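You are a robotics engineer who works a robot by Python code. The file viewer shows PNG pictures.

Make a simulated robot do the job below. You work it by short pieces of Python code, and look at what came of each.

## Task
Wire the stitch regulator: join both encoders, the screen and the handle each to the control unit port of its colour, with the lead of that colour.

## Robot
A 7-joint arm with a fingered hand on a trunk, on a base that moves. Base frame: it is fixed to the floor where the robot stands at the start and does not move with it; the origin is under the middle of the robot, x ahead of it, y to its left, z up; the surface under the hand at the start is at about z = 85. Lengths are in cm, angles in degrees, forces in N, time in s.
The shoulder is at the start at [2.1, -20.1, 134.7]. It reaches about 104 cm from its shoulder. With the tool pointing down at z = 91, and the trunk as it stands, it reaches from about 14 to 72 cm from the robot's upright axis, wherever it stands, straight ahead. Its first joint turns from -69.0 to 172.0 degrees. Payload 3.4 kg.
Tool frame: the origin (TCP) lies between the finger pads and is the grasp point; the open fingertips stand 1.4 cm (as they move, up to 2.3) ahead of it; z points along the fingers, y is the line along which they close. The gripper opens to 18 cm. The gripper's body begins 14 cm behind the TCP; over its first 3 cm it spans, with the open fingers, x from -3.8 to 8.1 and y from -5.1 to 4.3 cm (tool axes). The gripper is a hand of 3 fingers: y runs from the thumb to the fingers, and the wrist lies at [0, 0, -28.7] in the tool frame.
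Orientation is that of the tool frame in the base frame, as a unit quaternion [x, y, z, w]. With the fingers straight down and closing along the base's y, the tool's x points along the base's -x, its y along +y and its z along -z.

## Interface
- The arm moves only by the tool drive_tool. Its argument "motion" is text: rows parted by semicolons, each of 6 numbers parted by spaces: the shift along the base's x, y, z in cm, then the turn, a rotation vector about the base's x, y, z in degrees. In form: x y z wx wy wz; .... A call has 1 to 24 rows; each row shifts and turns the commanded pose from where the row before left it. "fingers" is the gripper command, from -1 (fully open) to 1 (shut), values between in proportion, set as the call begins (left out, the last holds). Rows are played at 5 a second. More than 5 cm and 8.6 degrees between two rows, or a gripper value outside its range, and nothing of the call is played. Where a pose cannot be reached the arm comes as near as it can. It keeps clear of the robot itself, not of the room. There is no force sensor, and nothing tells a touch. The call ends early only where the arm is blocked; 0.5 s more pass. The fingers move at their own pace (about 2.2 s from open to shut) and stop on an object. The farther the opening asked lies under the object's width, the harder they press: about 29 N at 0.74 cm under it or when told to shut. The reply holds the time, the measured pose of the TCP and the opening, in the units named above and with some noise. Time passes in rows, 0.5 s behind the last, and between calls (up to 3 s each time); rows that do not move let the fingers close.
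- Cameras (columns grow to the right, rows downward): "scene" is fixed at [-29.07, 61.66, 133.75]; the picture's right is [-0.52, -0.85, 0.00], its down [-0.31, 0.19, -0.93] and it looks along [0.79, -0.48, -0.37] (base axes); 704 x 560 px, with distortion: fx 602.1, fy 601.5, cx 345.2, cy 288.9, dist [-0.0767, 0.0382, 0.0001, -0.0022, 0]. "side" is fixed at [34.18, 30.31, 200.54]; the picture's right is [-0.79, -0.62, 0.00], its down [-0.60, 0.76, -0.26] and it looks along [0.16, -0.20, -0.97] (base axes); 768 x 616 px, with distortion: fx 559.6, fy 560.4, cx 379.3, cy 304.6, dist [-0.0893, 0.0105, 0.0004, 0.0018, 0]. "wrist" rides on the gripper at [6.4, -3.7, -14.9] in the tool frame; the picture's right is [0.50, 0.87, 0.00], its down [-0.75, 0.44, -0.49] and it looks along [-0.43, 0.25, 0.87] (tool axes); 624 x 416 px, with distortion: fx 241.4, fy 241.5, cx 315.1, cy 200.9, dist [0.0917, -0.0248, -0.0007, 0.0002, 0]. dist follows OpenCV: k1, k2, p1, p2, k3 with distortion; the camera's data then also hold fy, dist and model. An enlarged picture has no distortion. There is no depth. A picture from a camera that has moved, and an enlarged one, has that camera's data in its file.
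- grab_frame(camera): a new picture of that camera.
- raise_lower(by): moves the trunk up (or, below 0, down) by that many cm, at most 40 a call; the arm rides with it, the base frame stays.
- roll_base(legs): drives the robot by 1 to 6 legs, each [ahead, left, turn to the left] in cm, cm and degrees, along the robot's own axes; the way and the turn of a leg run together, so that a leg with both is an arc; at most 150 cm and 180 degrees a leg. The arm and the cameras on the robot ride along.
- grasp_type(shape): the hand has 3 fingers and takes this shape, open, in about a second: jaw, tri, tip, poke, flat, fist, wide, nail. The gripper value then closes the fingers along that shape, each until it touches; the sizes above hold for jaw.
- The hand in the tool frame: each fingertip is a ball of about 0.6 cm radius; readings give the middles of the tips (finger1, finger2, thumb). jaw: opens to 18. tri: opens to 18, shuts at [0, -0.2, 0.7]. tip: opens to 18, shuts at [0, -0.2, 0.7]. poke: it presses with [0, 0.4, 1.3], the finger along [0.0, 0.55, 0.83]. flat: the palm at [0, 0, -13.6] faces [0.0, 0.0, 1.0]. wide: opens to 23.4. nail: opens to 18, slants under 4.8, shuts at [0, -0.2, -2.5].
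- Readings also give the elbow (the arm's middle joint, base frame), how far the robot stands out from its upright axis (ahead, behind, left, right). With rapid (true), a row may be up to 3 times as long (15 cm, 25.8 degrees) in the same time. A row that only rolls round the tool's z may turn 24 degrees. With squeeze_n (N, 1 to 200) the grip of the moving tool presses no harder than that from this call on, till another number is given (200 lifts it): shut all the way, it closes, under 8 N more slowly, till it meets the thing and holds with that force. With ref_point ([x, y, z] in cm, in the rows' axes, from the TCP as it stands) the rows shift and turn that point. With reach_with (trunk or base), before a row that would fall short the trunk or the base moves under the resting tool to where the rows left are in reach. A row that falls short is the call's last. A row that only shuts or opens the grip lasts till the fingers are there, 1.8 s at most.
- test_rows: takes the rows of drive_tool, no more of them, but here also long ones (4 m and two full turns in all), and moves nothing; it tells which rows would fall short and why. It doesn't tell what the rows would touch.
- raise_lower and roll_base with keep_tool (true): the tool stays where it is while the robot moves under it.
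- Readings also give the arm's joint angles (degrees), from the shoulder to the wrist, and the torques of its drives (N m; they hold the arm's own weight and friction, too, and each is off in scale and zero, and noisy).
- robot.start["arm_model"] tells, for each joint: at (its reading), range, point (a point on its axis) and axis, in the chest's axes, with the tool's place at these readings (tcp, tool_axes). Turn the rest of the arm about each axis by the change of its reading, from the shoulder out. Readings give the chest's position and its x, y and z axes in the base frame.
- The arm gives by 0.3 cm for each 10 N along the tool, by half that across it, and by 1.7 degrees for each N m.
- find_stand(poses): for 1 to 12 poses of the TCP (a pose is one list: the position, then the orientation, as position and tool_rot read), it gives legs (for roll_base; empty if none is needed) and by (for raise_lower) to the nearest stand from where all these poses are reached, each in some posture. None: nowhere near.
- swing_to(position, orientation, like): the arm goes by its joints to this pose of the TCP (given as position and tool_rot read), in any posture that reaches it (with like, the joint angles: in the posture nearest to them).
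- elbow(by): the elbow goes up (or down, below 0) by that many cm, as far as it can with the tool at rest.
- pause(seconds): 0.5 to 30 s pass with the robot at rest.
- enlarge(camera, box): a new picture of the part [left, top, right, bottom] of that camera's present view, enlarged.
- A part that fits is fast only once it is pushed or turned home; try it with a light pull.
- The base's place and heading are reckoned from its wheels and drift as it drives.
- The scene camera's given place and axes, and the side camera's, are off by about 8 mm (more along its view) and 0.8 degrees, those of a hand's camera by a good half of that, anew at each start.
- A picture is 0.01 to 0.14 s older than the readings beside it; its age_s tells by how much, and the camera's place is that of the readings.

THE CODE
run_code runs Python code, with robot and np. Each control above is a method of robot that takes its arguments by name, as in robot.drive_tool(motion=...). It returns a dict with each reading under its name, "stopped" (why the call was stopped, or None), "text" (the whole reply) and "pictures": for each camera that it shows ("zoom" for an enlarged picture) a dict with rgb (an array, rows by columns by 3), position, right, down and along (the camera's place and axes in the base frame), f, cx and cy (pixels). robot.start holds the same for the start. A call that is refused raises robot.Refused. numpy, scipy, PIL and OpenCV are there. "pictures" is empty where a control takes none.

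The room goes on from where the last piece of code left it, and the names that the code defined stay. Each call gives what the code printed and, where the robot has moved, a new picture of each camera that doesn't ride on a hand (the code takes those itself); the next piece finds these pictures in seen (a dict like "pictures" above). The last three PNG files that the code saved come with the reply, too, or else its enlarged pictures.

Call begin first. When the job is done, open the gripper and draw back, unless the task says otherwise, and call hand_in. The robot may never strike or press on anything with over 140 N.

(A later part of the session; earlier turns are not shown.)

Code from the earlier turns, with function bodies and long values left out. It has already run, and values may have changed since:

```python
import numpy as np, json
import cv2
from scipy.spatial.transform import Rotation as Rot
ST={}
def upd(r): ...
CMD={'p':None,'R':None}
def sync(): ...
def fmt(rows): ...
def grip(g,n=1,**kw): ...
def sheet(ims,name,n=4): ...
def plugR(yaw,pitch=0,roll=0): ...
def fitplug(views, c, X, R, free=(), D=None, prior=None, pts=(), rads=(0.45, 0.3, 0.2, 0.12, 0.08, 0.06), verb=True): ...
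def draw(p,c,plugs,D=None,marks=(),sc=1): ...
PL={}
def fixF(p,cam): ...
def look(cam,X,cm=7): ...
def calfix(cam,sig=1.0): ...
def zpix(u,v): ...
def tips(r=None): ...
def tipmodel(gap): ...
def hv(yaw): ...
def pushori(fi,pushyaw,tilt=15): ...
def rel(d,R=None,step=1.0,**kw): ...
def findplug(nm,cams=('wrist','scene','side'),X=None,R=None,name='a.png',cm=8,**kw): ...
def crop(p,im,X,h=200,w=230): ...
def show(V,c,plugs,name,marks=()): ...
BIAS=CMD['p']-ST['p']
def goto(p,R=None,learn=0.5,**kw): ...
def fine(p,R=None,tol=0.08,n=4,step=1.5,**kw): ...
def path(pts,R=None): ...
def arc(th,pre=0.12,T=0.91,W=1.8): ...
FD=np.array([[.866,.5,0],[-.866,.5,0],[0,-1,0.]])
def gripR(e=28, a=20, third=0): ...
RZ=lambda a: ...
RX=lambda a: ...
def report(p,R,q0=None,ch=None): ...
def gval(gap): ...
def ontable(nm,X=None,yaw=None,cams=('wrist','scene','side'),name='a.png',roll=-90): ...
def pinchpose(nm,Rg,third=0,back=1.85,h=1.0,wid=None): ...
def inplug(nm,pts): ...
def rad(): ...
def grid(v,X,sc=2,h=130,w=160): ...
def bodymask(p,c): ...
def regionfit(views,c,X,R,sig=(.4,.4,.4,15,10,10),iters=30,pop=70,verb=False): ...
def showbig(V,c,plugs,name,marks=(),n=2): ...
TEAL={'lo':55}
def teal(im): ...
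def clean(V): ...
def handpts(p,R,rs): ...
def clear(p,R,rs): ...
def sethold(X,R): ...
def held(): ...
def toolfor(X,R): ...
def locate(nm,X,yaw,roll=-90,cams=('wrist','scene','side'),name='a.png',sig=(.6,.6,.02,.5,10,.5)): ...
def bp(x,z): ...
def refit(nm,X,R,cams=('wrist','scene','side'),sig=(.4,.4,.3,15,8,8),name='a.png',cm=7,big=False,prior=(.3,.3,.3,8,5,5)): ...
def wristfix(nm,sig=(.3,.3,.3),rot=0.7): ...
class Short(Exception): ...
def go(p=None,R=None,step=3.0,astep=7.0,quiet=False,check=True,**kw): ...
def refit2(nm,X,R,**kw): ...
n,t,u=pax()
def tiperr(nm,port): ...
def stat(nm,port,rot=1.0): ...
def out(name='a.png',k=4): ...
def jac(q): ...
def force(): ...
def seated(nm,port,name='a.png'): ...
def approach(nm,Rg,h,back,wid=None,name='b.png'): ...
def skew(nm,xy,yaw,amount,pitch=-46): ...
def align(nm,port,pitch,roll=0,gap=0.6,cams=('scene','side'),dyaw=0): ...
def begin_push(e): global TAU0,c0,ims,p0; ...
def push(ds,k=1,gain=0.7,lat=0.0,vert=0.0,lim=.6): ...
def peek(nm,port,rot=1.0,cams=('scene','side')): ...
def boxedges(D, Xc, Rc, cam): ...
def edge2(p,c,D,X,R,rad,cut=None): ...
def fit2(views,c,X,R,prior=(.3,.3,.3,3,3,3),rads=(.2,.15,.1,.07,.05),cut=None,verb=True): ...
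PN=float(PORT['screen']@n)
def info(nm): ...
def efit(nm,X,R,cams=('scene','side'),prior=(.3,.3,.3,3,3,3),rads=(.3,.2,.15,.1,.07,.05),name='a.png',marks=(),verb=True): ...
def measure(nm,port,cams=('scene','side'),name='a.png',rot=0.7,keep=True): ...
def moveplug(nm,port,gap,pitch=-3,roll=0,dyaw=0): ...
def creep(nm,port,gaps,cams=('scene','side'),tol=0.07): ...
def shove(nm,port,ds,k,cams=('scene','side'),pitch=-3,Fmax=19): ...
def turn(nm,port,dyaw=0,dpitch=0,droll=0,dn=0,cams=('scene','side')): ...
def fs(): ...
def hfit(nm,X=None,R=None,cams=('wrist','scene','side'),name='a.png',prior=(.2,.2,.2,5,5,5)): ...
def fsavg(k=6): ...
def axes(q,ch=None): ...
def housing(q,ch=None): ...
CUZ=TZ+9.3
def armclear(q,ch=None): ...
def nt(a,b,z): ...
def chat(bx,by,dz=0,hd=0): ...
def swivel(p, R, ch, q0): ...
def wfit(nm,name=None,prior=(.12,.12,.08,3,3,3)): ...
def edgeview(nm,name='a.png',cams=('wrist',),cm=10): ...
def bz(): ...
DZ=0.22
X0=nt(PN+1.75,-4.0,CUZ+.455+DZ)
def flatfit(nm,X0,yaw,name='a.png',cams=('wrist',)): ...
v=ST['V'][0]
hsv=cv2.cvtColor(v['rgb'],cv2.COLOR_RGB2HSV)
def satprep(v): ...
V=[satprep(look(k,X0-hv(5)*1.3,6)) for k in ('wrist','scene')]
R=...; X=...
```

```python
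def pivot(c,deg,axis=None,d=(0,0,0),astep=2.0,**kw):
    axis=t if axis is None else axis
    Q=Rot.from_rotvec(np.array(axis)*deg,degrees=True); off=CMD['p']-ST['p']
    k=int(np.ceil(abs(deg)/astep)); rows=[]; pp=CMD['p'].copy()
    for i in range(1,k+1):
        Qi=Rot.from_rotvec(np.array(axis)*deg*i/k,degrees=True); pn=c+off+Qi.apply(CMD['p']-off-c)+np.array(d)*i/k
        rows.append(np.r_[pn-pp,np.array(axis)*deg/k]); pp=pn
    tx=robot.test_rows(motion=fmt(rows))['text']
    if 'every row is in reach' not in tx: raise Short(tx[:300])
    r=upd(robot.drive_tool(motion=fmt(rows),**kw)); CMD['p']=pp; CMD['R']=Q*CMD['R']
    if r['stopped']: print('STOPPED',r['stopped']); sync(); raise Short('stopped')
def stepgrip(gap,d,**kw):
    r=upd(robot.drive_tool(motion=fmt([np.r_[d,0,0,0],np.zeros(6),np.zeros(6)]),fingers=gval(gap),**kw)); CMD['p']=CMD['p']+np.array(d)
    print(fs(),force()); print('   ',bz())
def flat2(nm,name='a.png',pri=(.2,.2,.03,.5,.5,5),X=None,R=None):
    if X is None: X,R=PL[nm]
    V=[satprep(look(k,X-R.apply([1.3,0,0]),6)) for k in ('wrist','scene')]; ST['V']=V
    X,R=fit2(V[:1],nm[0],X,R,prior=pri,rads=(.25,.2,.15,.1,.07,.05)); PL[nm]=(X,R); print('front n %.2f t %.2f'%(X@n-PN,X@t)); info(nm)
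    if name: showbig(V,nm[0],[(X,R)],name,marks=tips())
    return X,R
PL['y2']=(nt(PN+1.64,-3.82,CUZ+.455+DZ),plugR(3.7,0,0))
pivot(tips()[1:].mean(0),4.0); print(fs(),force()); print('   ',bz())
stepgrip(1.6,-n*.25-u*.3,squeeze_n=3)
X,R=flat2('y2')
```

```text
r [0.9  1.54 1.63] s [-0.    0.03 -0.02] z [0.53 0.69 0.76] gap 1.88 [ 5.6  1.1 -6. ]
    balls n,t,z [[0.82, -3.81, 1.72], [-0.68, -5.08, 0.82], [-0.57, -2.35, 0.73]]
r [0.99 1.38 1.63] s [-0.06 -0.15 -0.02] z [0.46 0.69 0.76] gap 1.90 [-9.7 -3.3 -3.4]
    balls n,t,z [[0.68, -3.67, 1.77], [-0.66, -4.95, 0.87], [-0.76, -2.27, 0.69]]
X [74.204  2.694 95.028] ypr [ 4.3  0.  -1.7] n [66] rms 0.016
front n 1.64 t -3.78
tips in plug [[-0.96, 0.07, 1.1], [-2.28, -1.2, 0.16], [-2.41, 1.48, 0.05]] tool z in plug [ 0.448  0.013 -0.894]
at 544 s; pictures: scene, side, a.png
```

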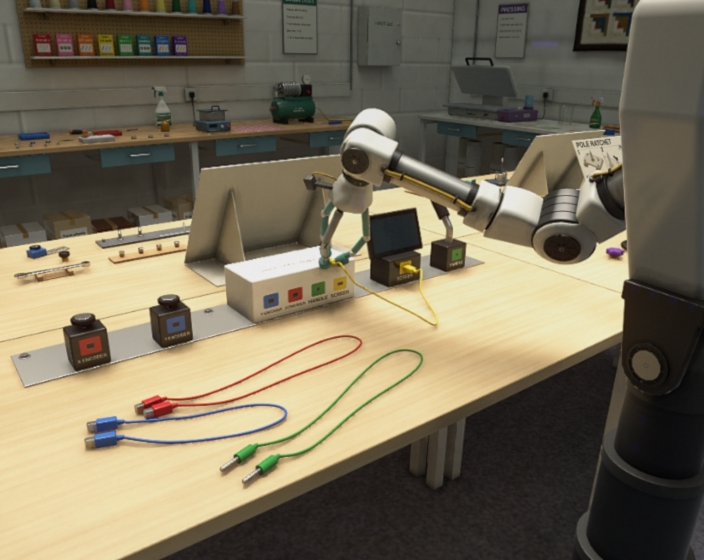

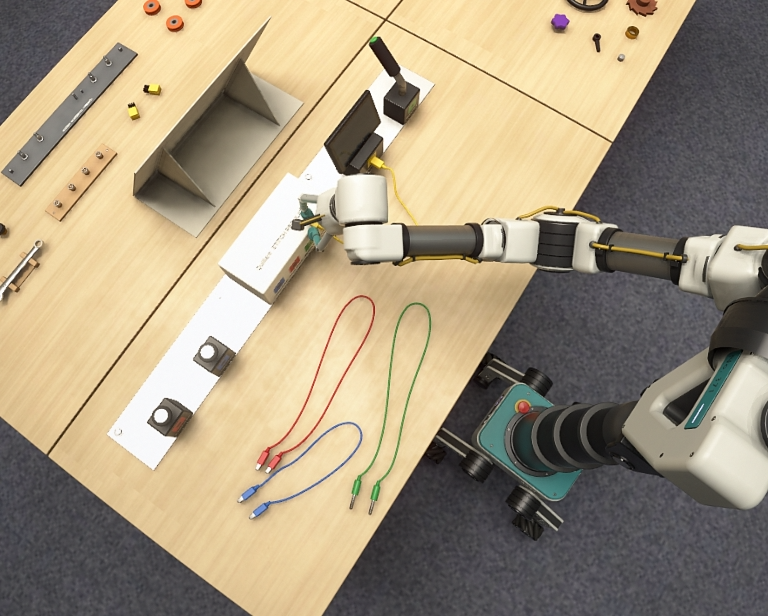

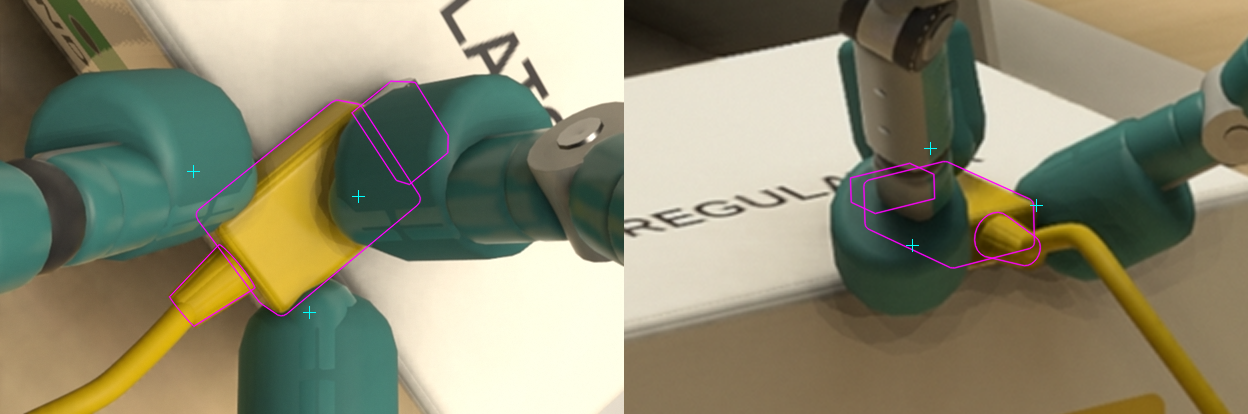

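```python
def freeball(r,i=0,p=None,R=None):
    p=CMD['p']-BIAS if p is None else p; R=CMD['R'] if R is None else R
    return p+R.apply(FD[i]*r+[0,0,.7])
def ntz(q_): return np.round([q_@n-PN,q_@t,q_[2]-CUZ],2)
C0=tips()[0].copy(); print('contact',ntz(C0),'free',ntz(freeball(1.4)),'cmd-act',CMD['p']-BIAS-ST['p'])
tgt=C0+n*0.1-u*0.38
for g in (2.0,2.45):
    d=tgt-freeball((g+1.2)/2); print(d); stepgrip(g,d,squeeze_n=3)
X,R=flat2('y2')
```

```text
contact [ 0.68 -3.67  1.77] free [ 1.   -3.91  1.37] cmd-act [-0.135 -0.172 -0.356]
[-0.421  0.214 -0.062]
r [1.44 1.66 1.63] s [ 0.03 -0.18 -0.02] z [0.53 0.8  0.76] gap 1.93 [ 5.4  2.9 -9.1]
    balls n,t,z [[0.61, -3.6, 1.67], [-1.22, -5.04, 0.49], [-1.26, -2.1, 0.45]]
[-0.202 -0.009 -0.099]
r [1.38 1.83 1.7 ] s [-0.03 -0.03  0.03] z [0.5  0.66 0.67] gap 2.18 [-3.4  0.1 -6.7]
    balls n,t,z [[0.33, -3.47, 1.77], [-1.69, -5.02, 0.61], [-1.5, -1.94, 0.63]]
X [74.199  2.692 95.008] ypr [ 4.2  0.2 -2. ] n [78] rms 0.013
front n 1.63 t -3.78
tips in plug [[-1.31, 0.25, 1.13], [-3.31, -1.29, -0.08], [-3.16, 1.8, 0.04]] tool z in plug [ 0.446  0.016 -0.895]
at 546 s; pictures: scene, side, a.png
```

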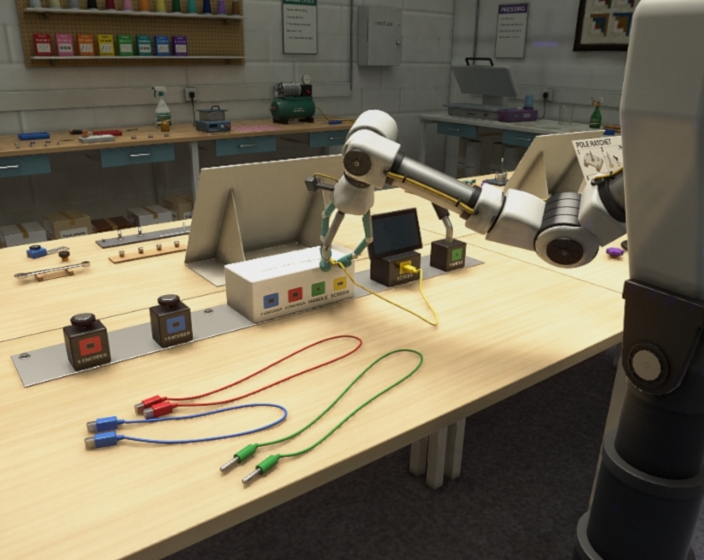

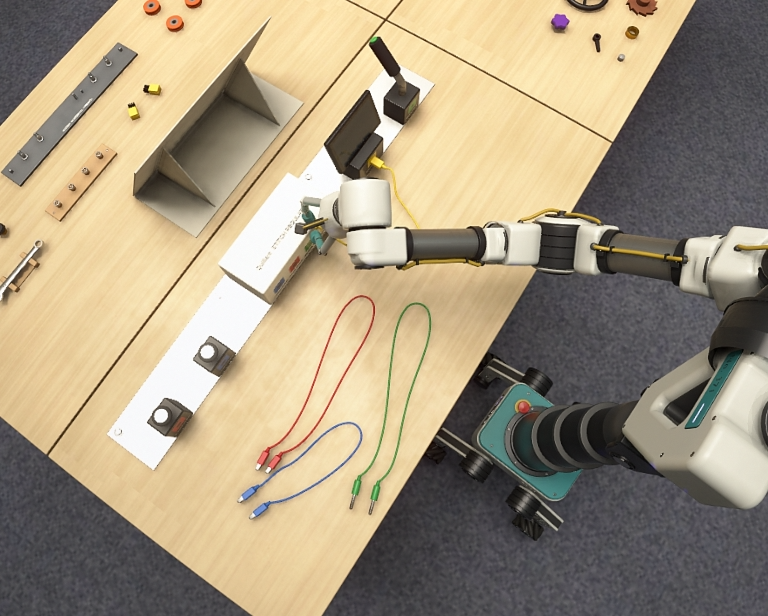

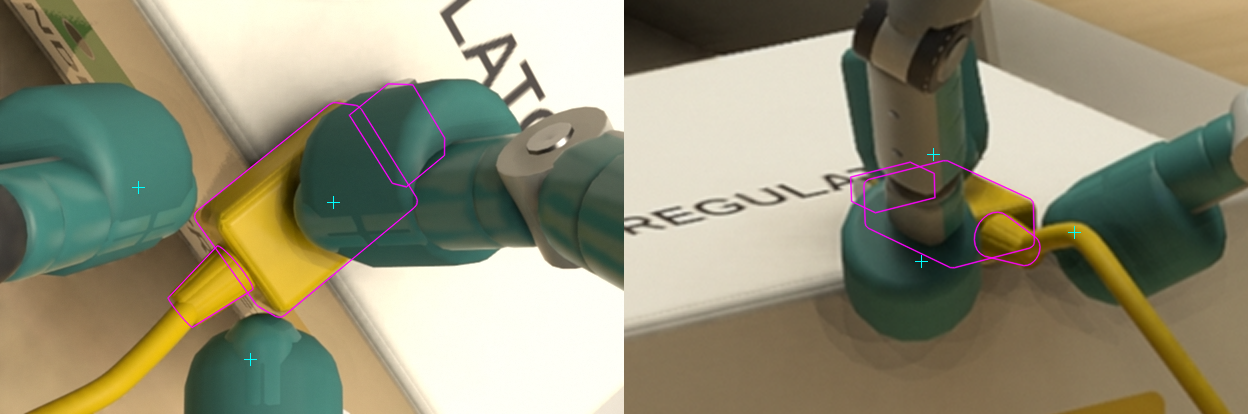

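```python
rel(n*.55+u*.08-t*.15,step=.15); print(fs(),force()); print('   ',bz(),'free',ntz(freeball(1.82)))
X,R=flat2('y2')
```

```text
r [0.72 1.81 1.7 ] s [-0.07 -0.15  0.03] z [0.39 0.79 0.67] gap 2.08 [ 0.9 -1.1 -7.5]
    balls n,t,z [[0.1, -3.47, 1.55], [-1.13, -5.13, 0.53], [-1.1, -2.01, 0.61]] free [ 1.32 -3.82  1.47]
X [74.115  2.651 95.004] ypr [ 4.2  0.4 -2.1] n [64] rms 0.015
front n 1.55 t -3.82
tips in plug [[-1.44, 0.29, 0.92], [-2.66, -1.35, -0.15], [-2.67, 1.77, 0.04]] tool z in plug [ 0.439  0.02  -0.898]
at 547 s; pictures: scene, side, a.png
```

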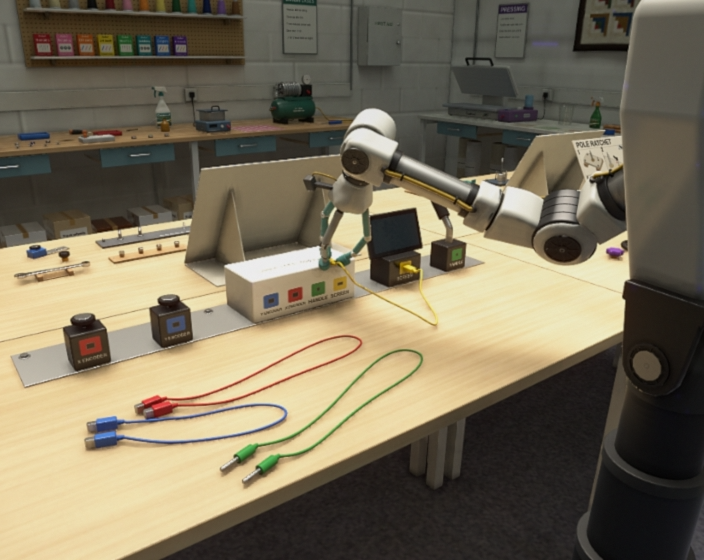

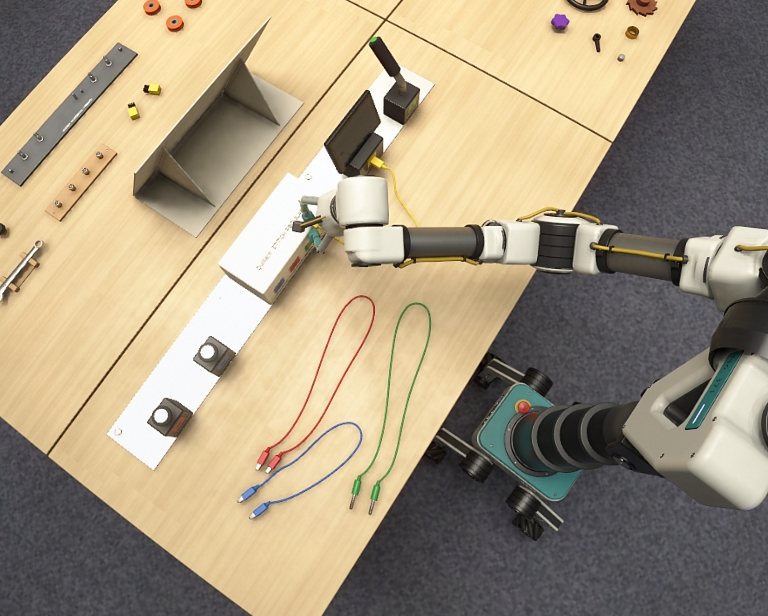

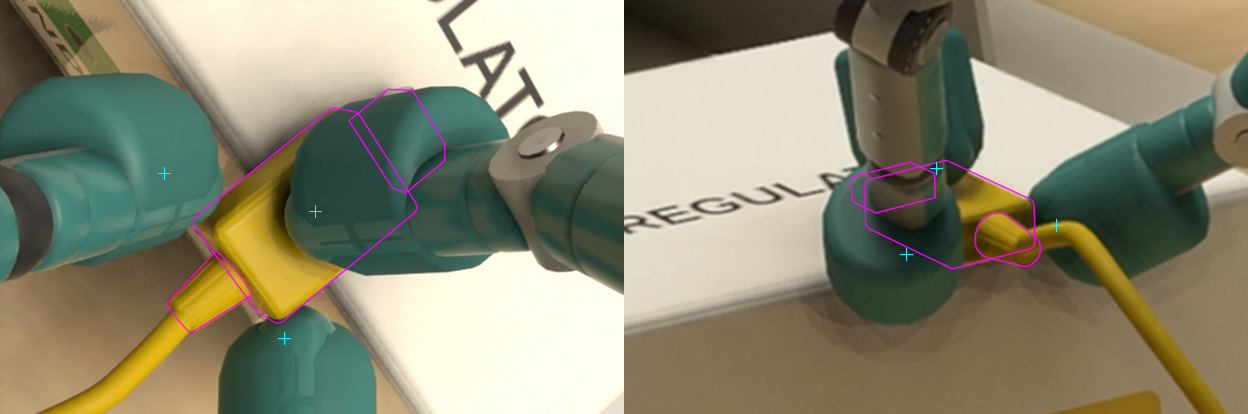

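```python
stepgrip(2.45,-n*.15+u*.0,squeeze_n=200); print('free',ntz(freeball(1.82)))
X,R=flat2('y2')
```

```text
r [1.32 1.69 1.7 ] s [-0.08 -0.02  0.03] z [0.58 0.68 0.67] gap 2.21 [-1.2 -2.  -5.4]
    balls n,t,z [[0.75, -3.5, 1.58], [-1.19, -4.98, 0.55], [-1.07, -2.02, 0.55]]
free [ 1.17 -3.82  1.47]
X [74.17   2.577 94.991] ypr [ 3.9  0.7 -2.8] n [92] rms 0.014
front n 1.59 t -3.90
tips in plug [[-0.84, 0.33, 0.97], [-2.76, -1.13, -0.11], [-2.7, 1.82, 0.03]] tool z in plug [ 0.433  0.032 -0.901]
at 548 s; pictures: scene, side, a.png
```

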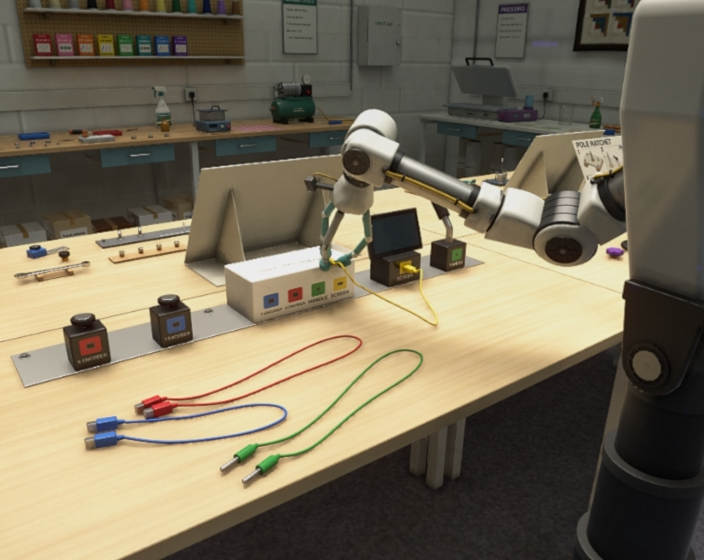

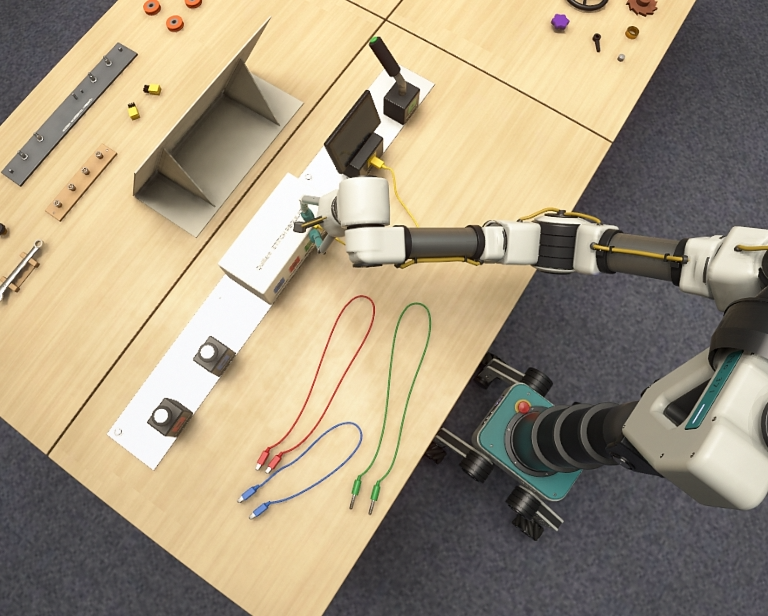

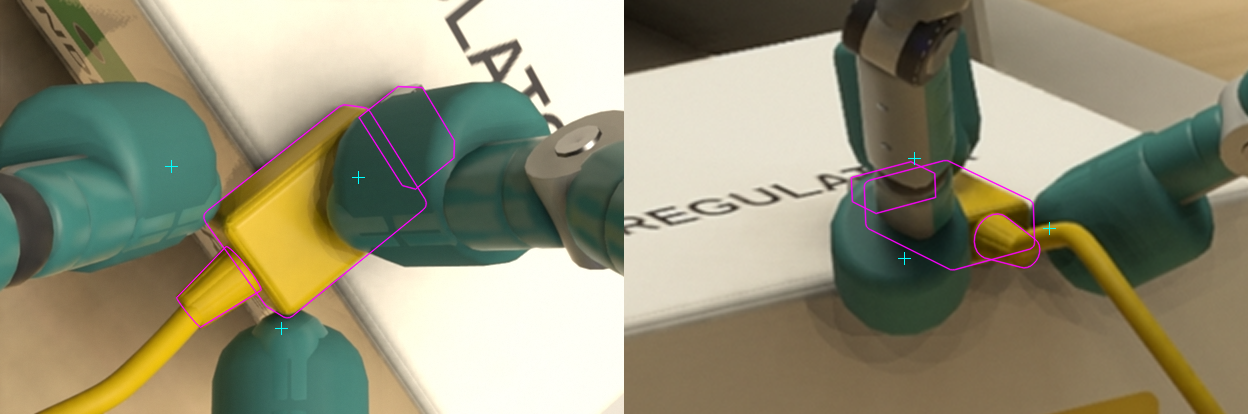

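```python
def elev(): return np.degrees(np.arcsin(-ST['R'].apply([0,0,1])[2]))
RA=1.95
tgt=nt(PN+1.05,-3.95,CUZ+1.38); stepgrip(2*RA-1.2,tgt-freeball(RA))
for (dn,dz) in [(0.9,1.3)]:
    tgt=nt(PN+dn,-3.95,CUZ+dz); pivot(freeball(RA),-12,d=tgt-freeball(RA)); print('e %.0f'%elev(),fs()); print('   ',bz(),'free',ntz(freeball(RA)),'cmd-act',CMD['p']-BIAS-ST['p'])
X,R=flat2('y2')
```

```text
r [1.76 1.86 1.84] s [-0.03 -0.07  0.01] z [0.62 0.78 0.75] gap 2.50 [-0.3 -1.  -7.6]
    balls n,t,z [[0.83, -3.69, 1.72], [-1.52, -5.28, 0.4], [-1.44, -2.03, 0.41]]
e 51 r [1.59 1.86 1.84] s [ 0.13 -0.07  0.01] z [0.54 0.78 0.75] gap 2.45
    balls n,t,z [[0.58, -3.75, 1.58], [-1.25, -5.19, -0.15], [-1.18, -1.94, -0.14]] free [ 0.83 -3.95  1.29] cmd-act [-0.111 -0.318 -0.37 ]
X [74.235  2.566 94.933] ypr [ 3.9  0.6 -3.2] n [104] rms 0.014
front n 1.66 t -3.91
tips in plug [[-1.07, 0.09, 1.02], [-2.89, -1.29, -0.78], [-2.89, 1.95, -0.58]] tool z in plug [ 0.617  0.038 -0.786]
at 551 s; pictures: scene, side, a.png
```

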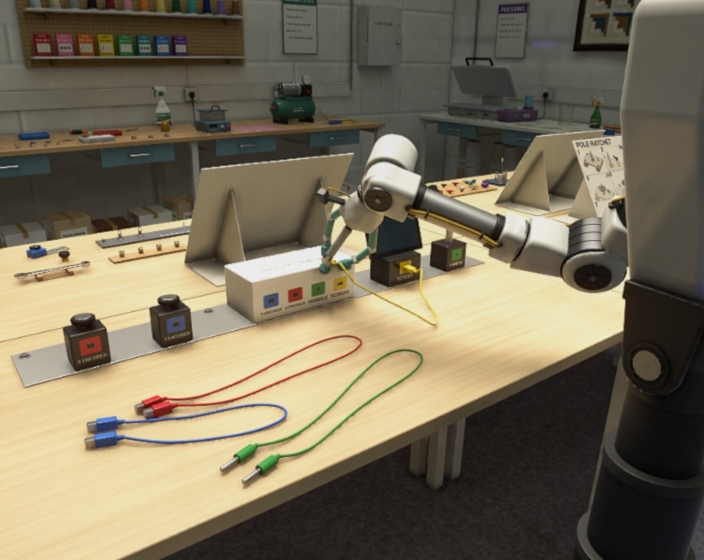

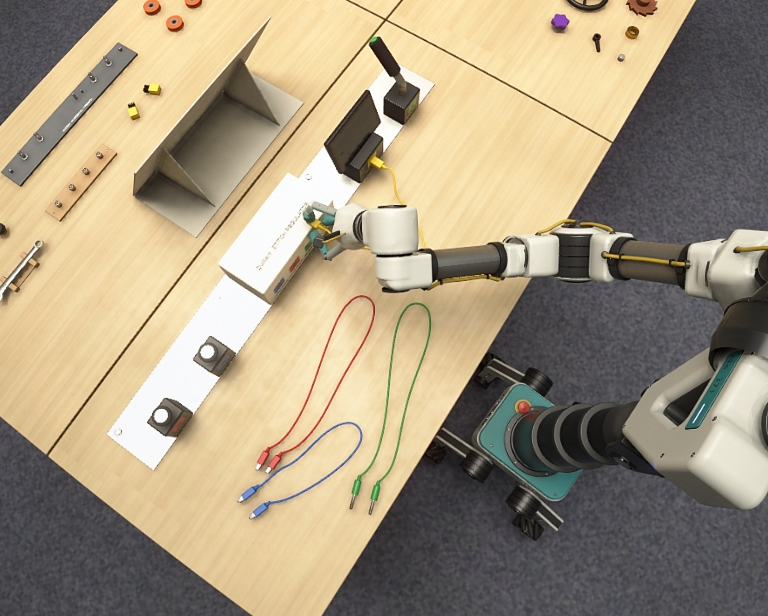

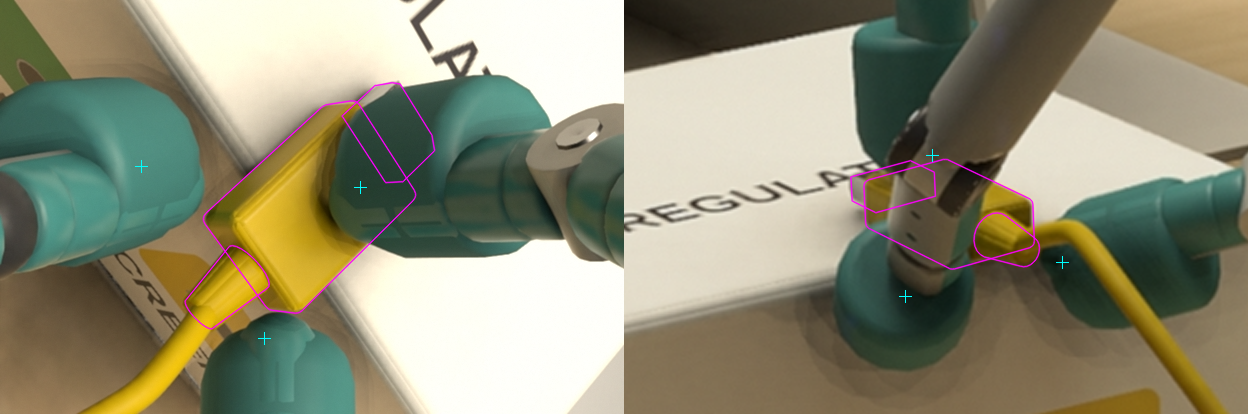

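```python
for (da,dn,dz) in [(-11,0.8,1.25),(-10,0.72,1.15)]:
    tgt=nt(PN+dn,-4.0,CUZ+dz); pivot(freeball(RA),da,d=tgt-freeball(RA)); print('e %.0f'%elev(),fs()); print('   ',bz(),'free',ntz(freeball(RA)),'cmd-act',CMD['p']-BIAS-ST['p'])
X,R=flat2('y2'); print(ST['r']['joint angles'])
```

```text
e 41 r [1.43 1.86 1.84] s [-0.04 -0.07  0.01] z [0.54 0.78 0.75] gap 2.37
    balls n,t,z [[0.39, -3.65, 1.64], [-0.98, -5.27, -0.29], [-0.93, -2.03, -0.26]] free [ 0.73 -4.    1.27] cmd-act [-0.1   -0.283 -0.642]
e 31 r [1.43 1.86 1.84] s [-0.04 -0.07  0.01] z [0.54 0.78 0.75] gap 2.50
    balls n,t,z [[0.2, -3.72, 1.6], [-0.82, -5.34, -0.54], [-0.76, -2.1, -0.5]] free [ 0.61 -4.    1.16] cmd-act [ 0.012 -0.206 -0.788]
X [74.28   2.584 94.871] ypr [ 3.6  0.8 -3.2] n [87] rms 0.013
front n 1.70 t -3.90
tips in plug [[-1.49, 0.08, 1.1], [-2.5, -1.44, -1.11], [-2.52, 1.8, -0.89]] tool z in plug [ 0.854  0.031 -0.519]
[27.4, 8.5, -53.5, 89.4, -21.3, -62.0, 119.7]
at 554 s; pictures: scene, side, a.png
```

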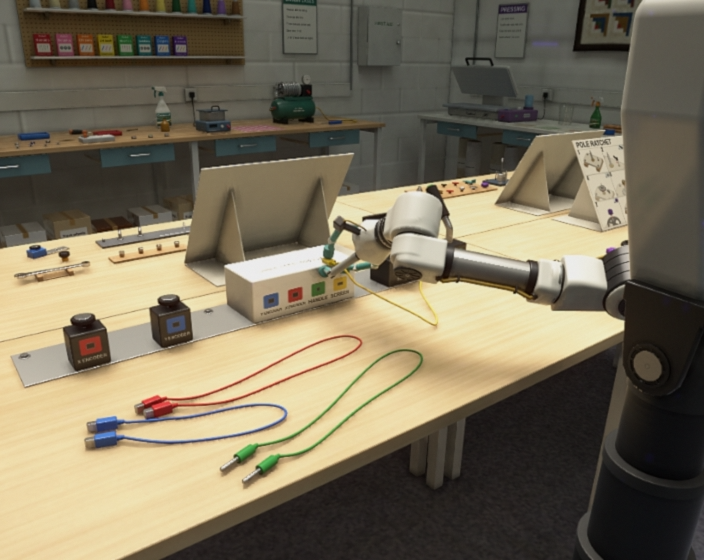

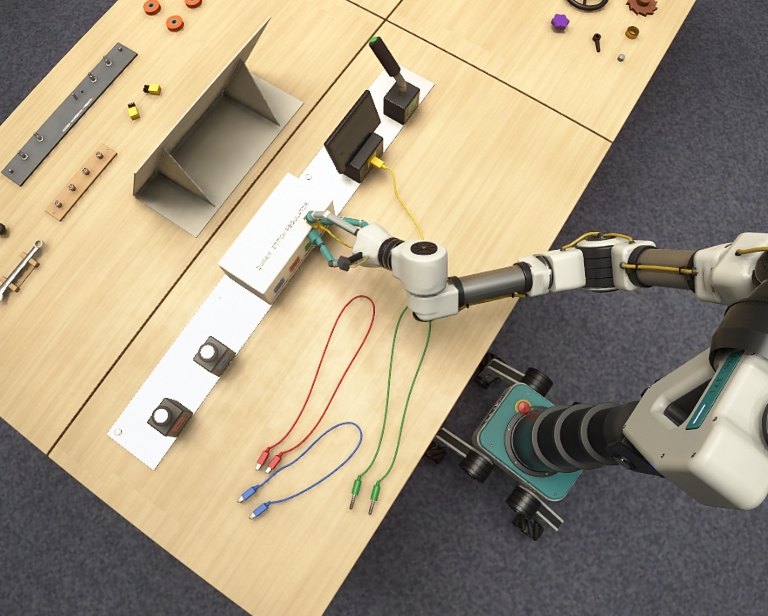

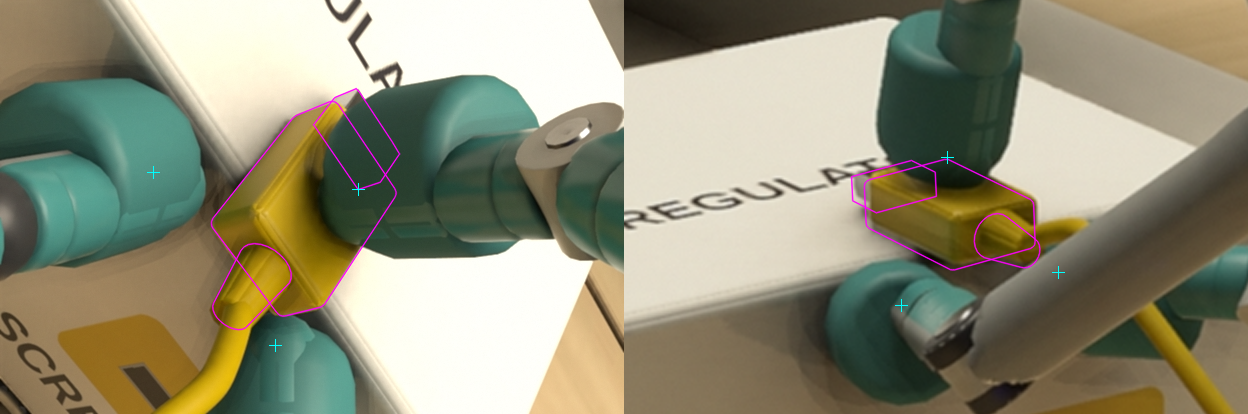

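```python
grip(1.0,6,squeeze_n=6); print(fs()); print('   ',bz(),'cmd-act',CMD['p']-BIAS-ST['p'])
X,R=flat2('y2',pri=(.2,.2,.1,4,4,4))
```

```text
gap 0.77 tips [[1.89, 1.1, 0.7], [-0.41, 0.15, 0.72], [0.0, -0.64, 0.71]] pos [71.36, 2.49, 94.31]
r [2.19 0.43 0.64] s [0.01 0.08 0.  ] z [0.7  0.72 0.71] gap 0.77
    balls n,t,z [[0.51, -3.83, 1.47], [-0.75, -4.08, -0.66], [-0.75, -3.19, -0.67]] cmd-act [ 0.232 -0.156 -0.108]
X [74.483  2.446 94.899] ypr [ 3.1  0.8 -3.5] n [71] rms 0.009
front n 1.89 t -4.05
tips in plug [[-1.37, 0.12, 0.95], [-2.66, -0.04, -1.17], [-2.69, 0.85, -1.13]] tool z in plug [ 0.849  0.039 -0.527]
at 556 s; pictures: scene, side, a.png
```

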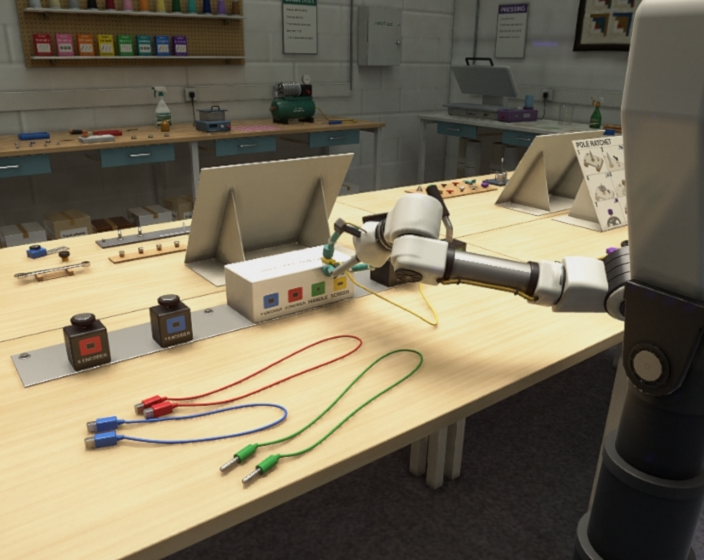

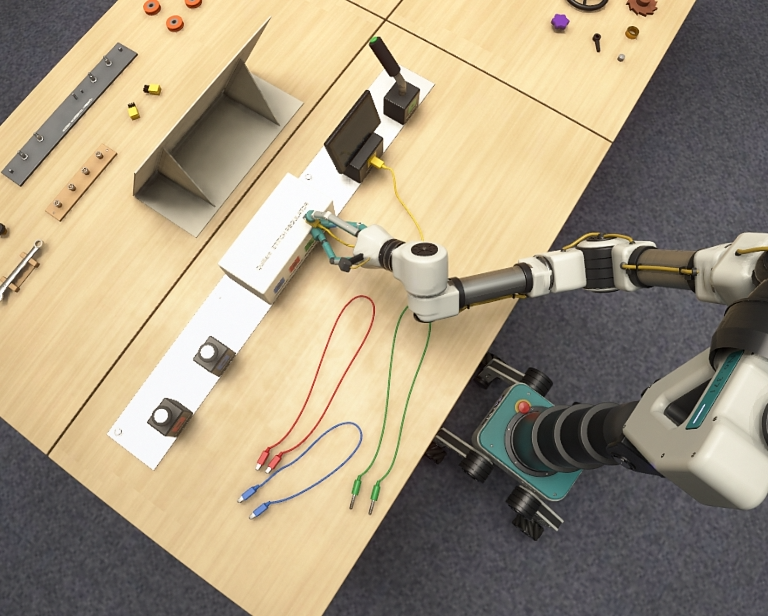

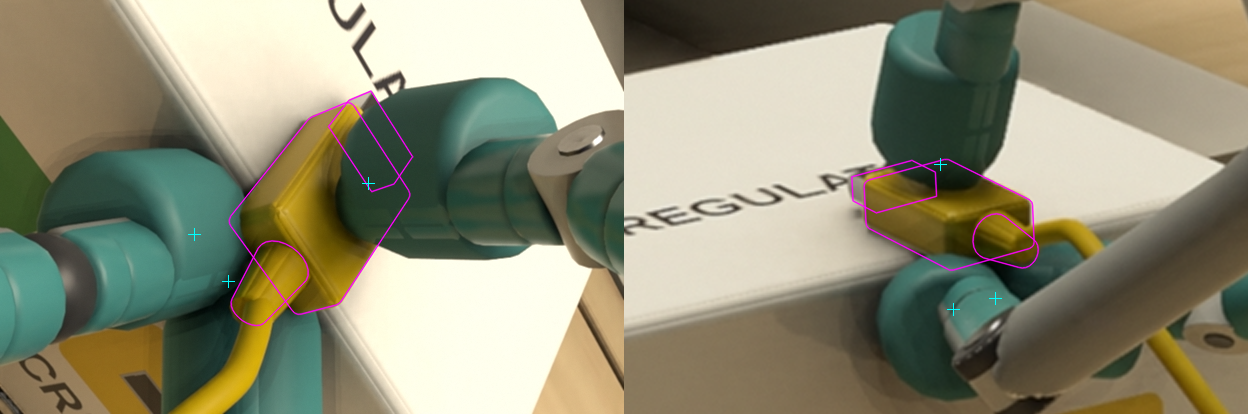

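```python
stepgrip(2.0,n*.15+u*.25-t*.1,squeeze_n=200)
rel(n*.2+u*.3,step=.15); print(fs()); print('   ',bz(),'cmd-act',CMD['p']-BIAS-ST['p'])
X,R=flat2('y2',pri=(.2,.2,.1,4,4,4))
```

```text
r [1.81 1.66 1.89] s [-0.17 -0.02  0.08] z [0.77 0.72 0.75] gap 2.25 [-12.1  -5.2  -1.4]
    balls n,t,z [[0.63, -3.94, 1.5], [-0.81, -5.48, -0.75], [-0.72, -2.35, -0.77]]
r [1.79 1.08 1.42] s [-0.11  0.11 -0.02] z [0.69 0.6  0.64] gap 2.08
    balls n,t,z [[0.62, -3.76, 1.58], [-0.74, -4.69, -0.46], [-0.68, -2.58, -0.54]] cmd-act [ 0.269 -0.185  0.002]
X [74.572  2.498 94.828] ypr [ 3.1  0.5 -3.1] n [84] rms 0.011
front n 1.99 t -4.01
tips in plug [[-1.36, 0.14, 1.12], [-2.72, -0.71, -0.96], [-2.72, 1.39, -0.92]] tool z in plug [ 0.851  0.033 -0.525]
at 558 s; pictures: scene, side, a.png
```

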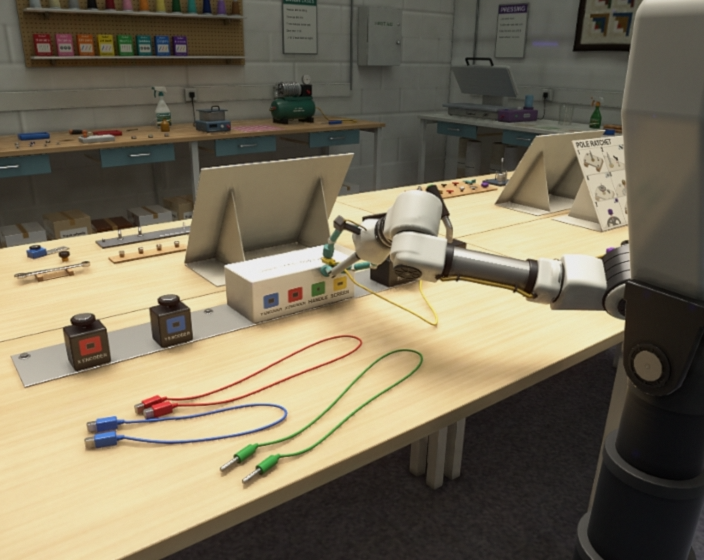

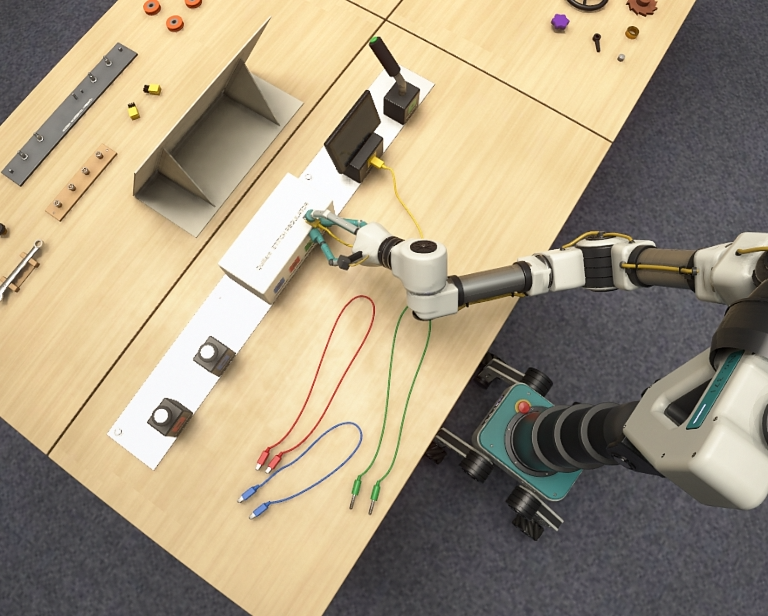

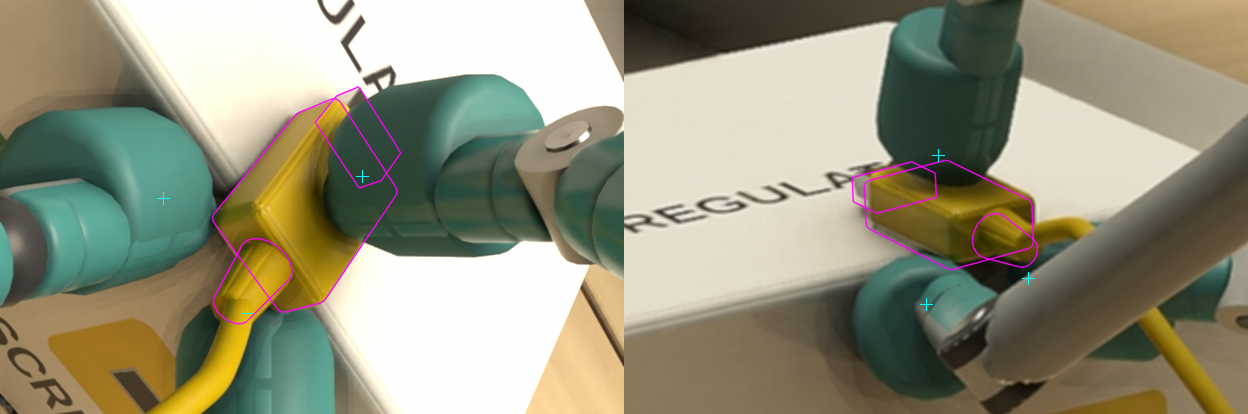

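```python
edgeview('y2',cams=('wrist','side'),cm=8)
```

```text
at 558 s; pictures: none, as the robot has not moved
```

View /tmp/a.png

```text
The path /tmp/a.png does not exist. Please provide a valid path.
```

```python
import os; print(os.getcwd())
edgeview('y2',name='e1.png',cams=('wrist','side'),cm=8)
```

```text
/workdir/runs/start0
at 558 s; pictures: none, as the robot has not moved
```

View /workdir/runs/start0/e1.png

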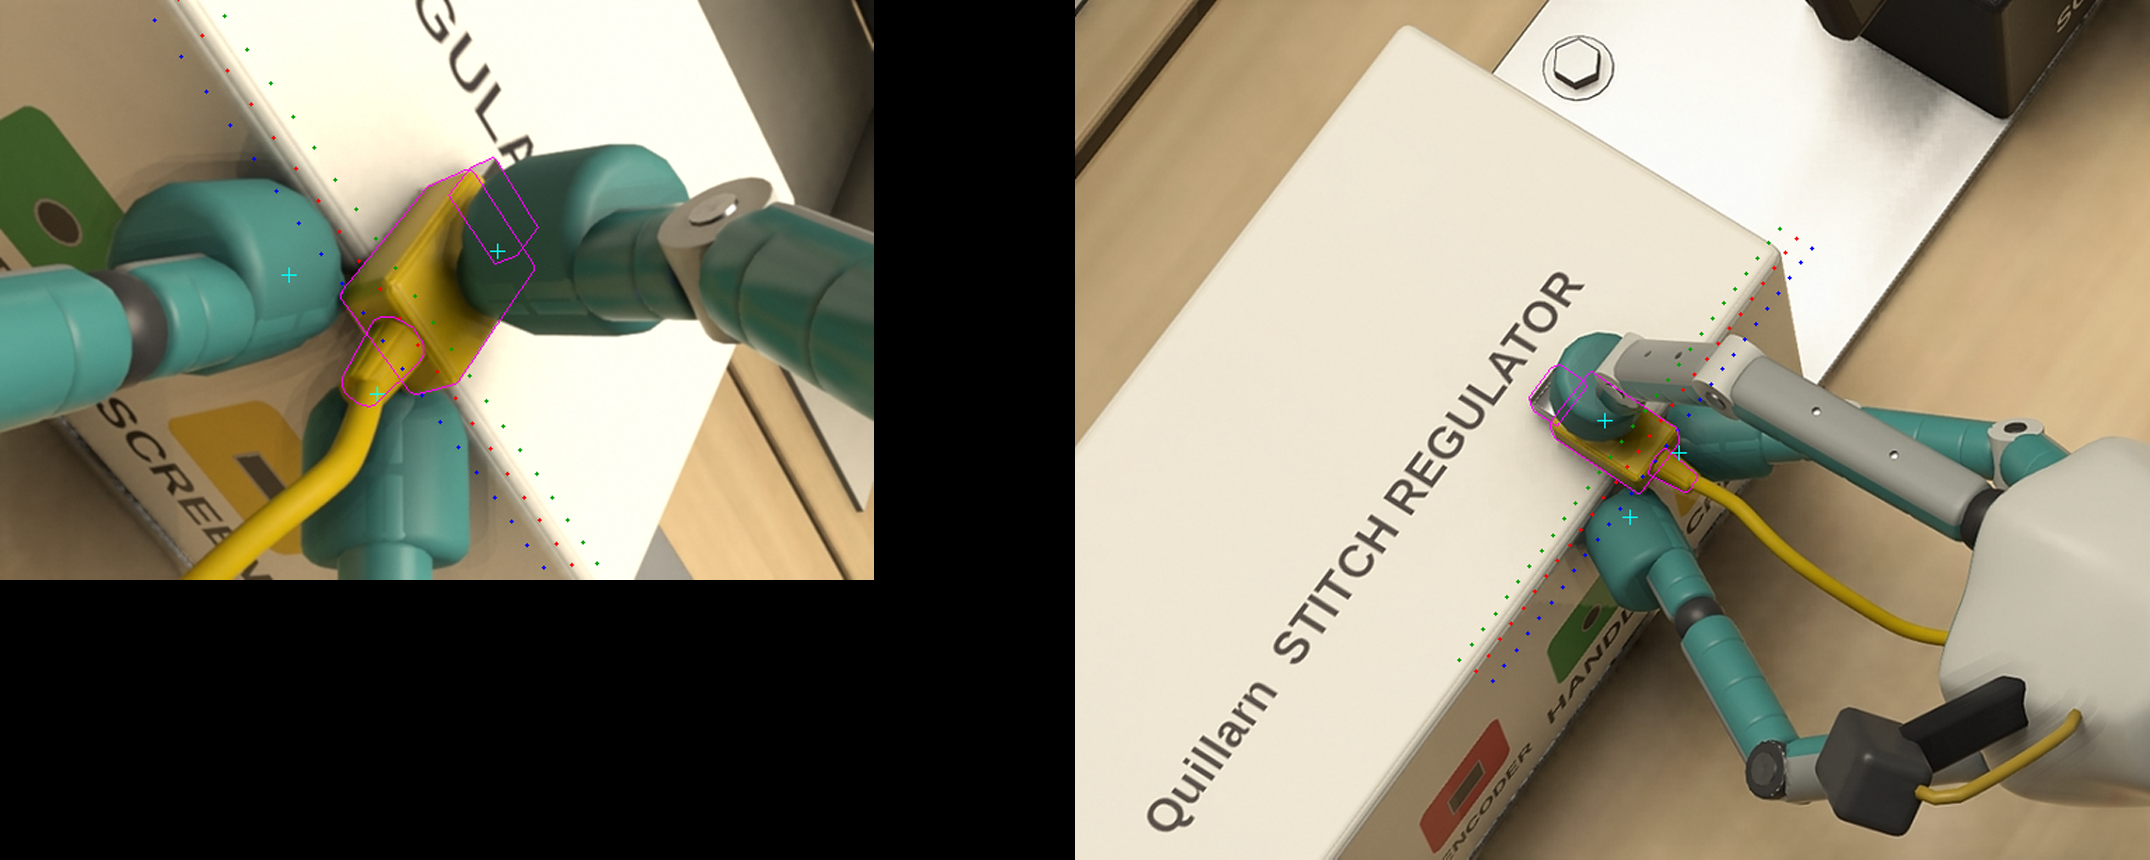

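```python
def fit3(nm,name='a.png',pri=(.2,.2,.15,4,4,4),X=None,R=None,cams=('scene','side'),showc=('wrist','scene','side'),cut=None,rads=(.25,.2,.15,.1,.07,.05)):
    if X is None: X,R=PL[nm]
    TEAL['lo']=74 if nm[0]=='g' else 55
    V={k:satprep(look(k,X-R.apply([1.0,0,0]),6)) for k in set(cams)|set(showc if name else ())}; ST['V']=[V[k] for k in cams]
    X,R=fit2(ST['V'],nm[0],X,R,prior=pri,rads=rads,cut=cut); PL[nm]=(X,R); print('front n %.2f t %.2f z %.2f'%tuple(ntz(X))); info(nm)
    if name: showbig([V[k] for k in showc],nm[0],[(X,R)],name,marks=tips())
    return X,R
rel(-t*.2-n*.15+u*.3,step=.15); print(fs()); print('   ',bz(),'cmd-act',CMD['p']-BIAS-ST['p'])
X,R=fit3('y2',cams=('wrist','scene','side'))
```

```text
r [1.52 1.18 1.55] s [-0.06  0.12  0.06] z [0.71 0.6  0.6 ] gap 2.12
    balls n,t,z [[0.42, -4.01, 1.59], [-0.86, -4.96, -0.25], [-0.8, -2.63, -0.24]] cmd-act [ 0.197 -0.188  0.032]
X [74.367  2.44  94.927] ypr [ 3.4 -0.8 -4.7] n [49, 57, 53] rms 0.017
front n 1.78 t -4.05 z 0.58
tips in plug [[-1.37, -0.08, 0.99], [-2.6, -0.9, -0.94], [-2.6, 1.41, -0.74]] tool z in plug [ 0.86   0.047 -0.508]
at 559 s; pictures: scene, side, a.png
```

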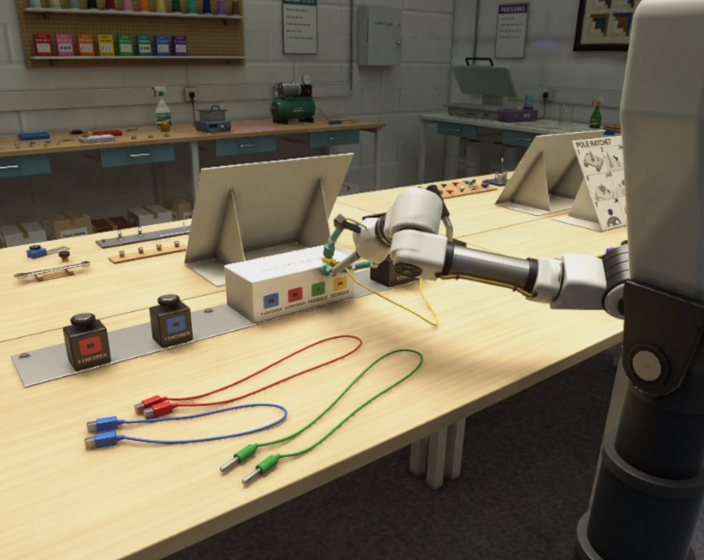

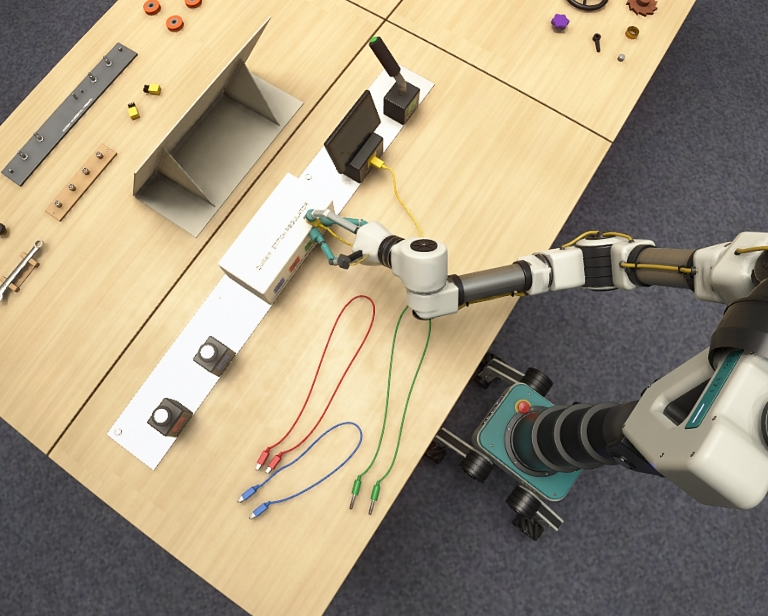

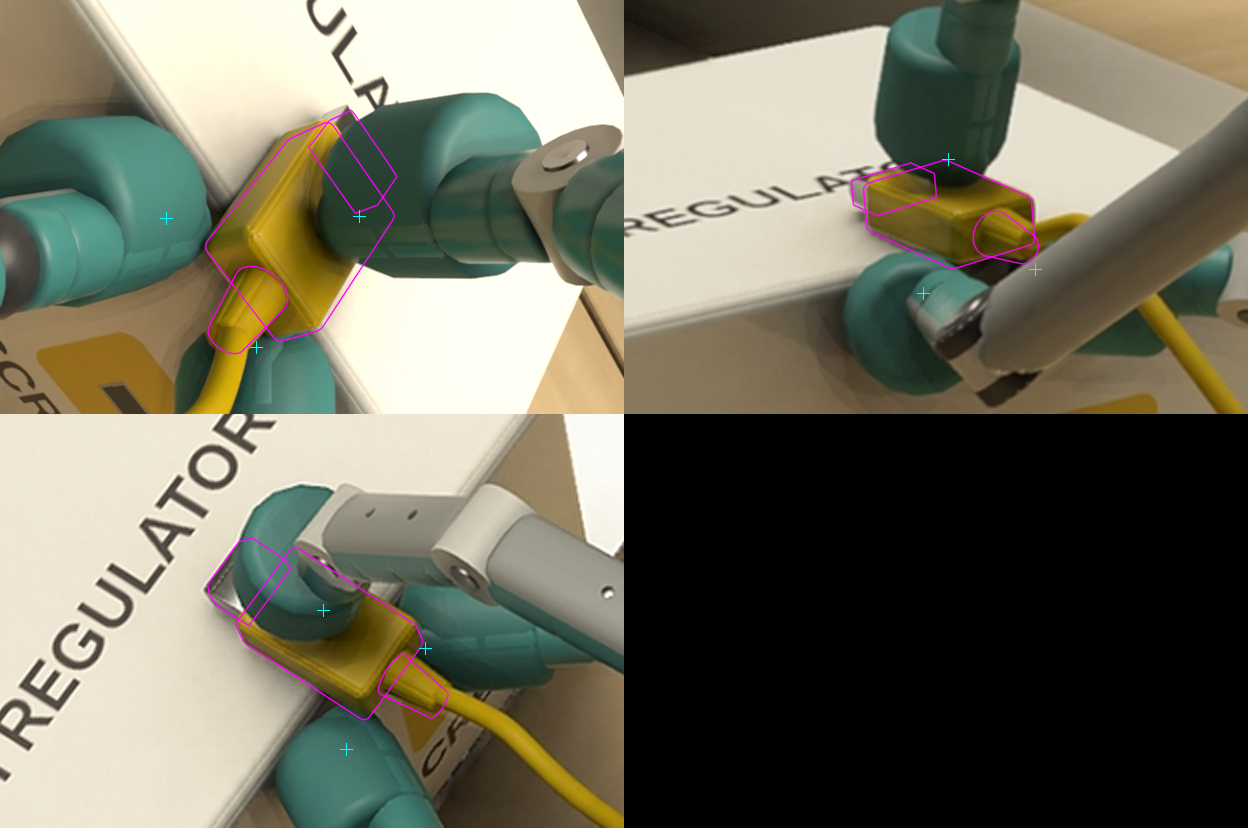

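```python
rel(-n*.45+u*.05,step=.12); print(fs()); print('   ',bz(),'cmd-act',CMD['p']-BIAS-ST['p'])
X,R=fit3('y2',X=X-n*.35,R=R,cams=('wrist','scene','side'))
```

```text
r [1.43 1.38 1.59] s [-0.02  0.06  0.  ] z [0.69 0.74 0.71] gap 1.88
    balls n,t,z [[0.25, -4.16, 1.54], [-0.86, -5.27, -0.36], [-0.83, -2.73, -0.35]] cmd-act [-0.161 -0.117  0.082]
X [74.16   2.348 94.9  ] ypr [ 7.1 -0.4 -5.4] n [75, 63, 80] rms 0.016
front n 1.56 t -4.12 z 0.55
tips in plug [[-1.32, -0.08, 0.98], [-2.46, -0.96, -1.02], [-2.33, 1.56, -0.78]] tool z in plug [ 0.858 -0.005 -0.513]
at 561 s; pictures: scene, side, a.png
```

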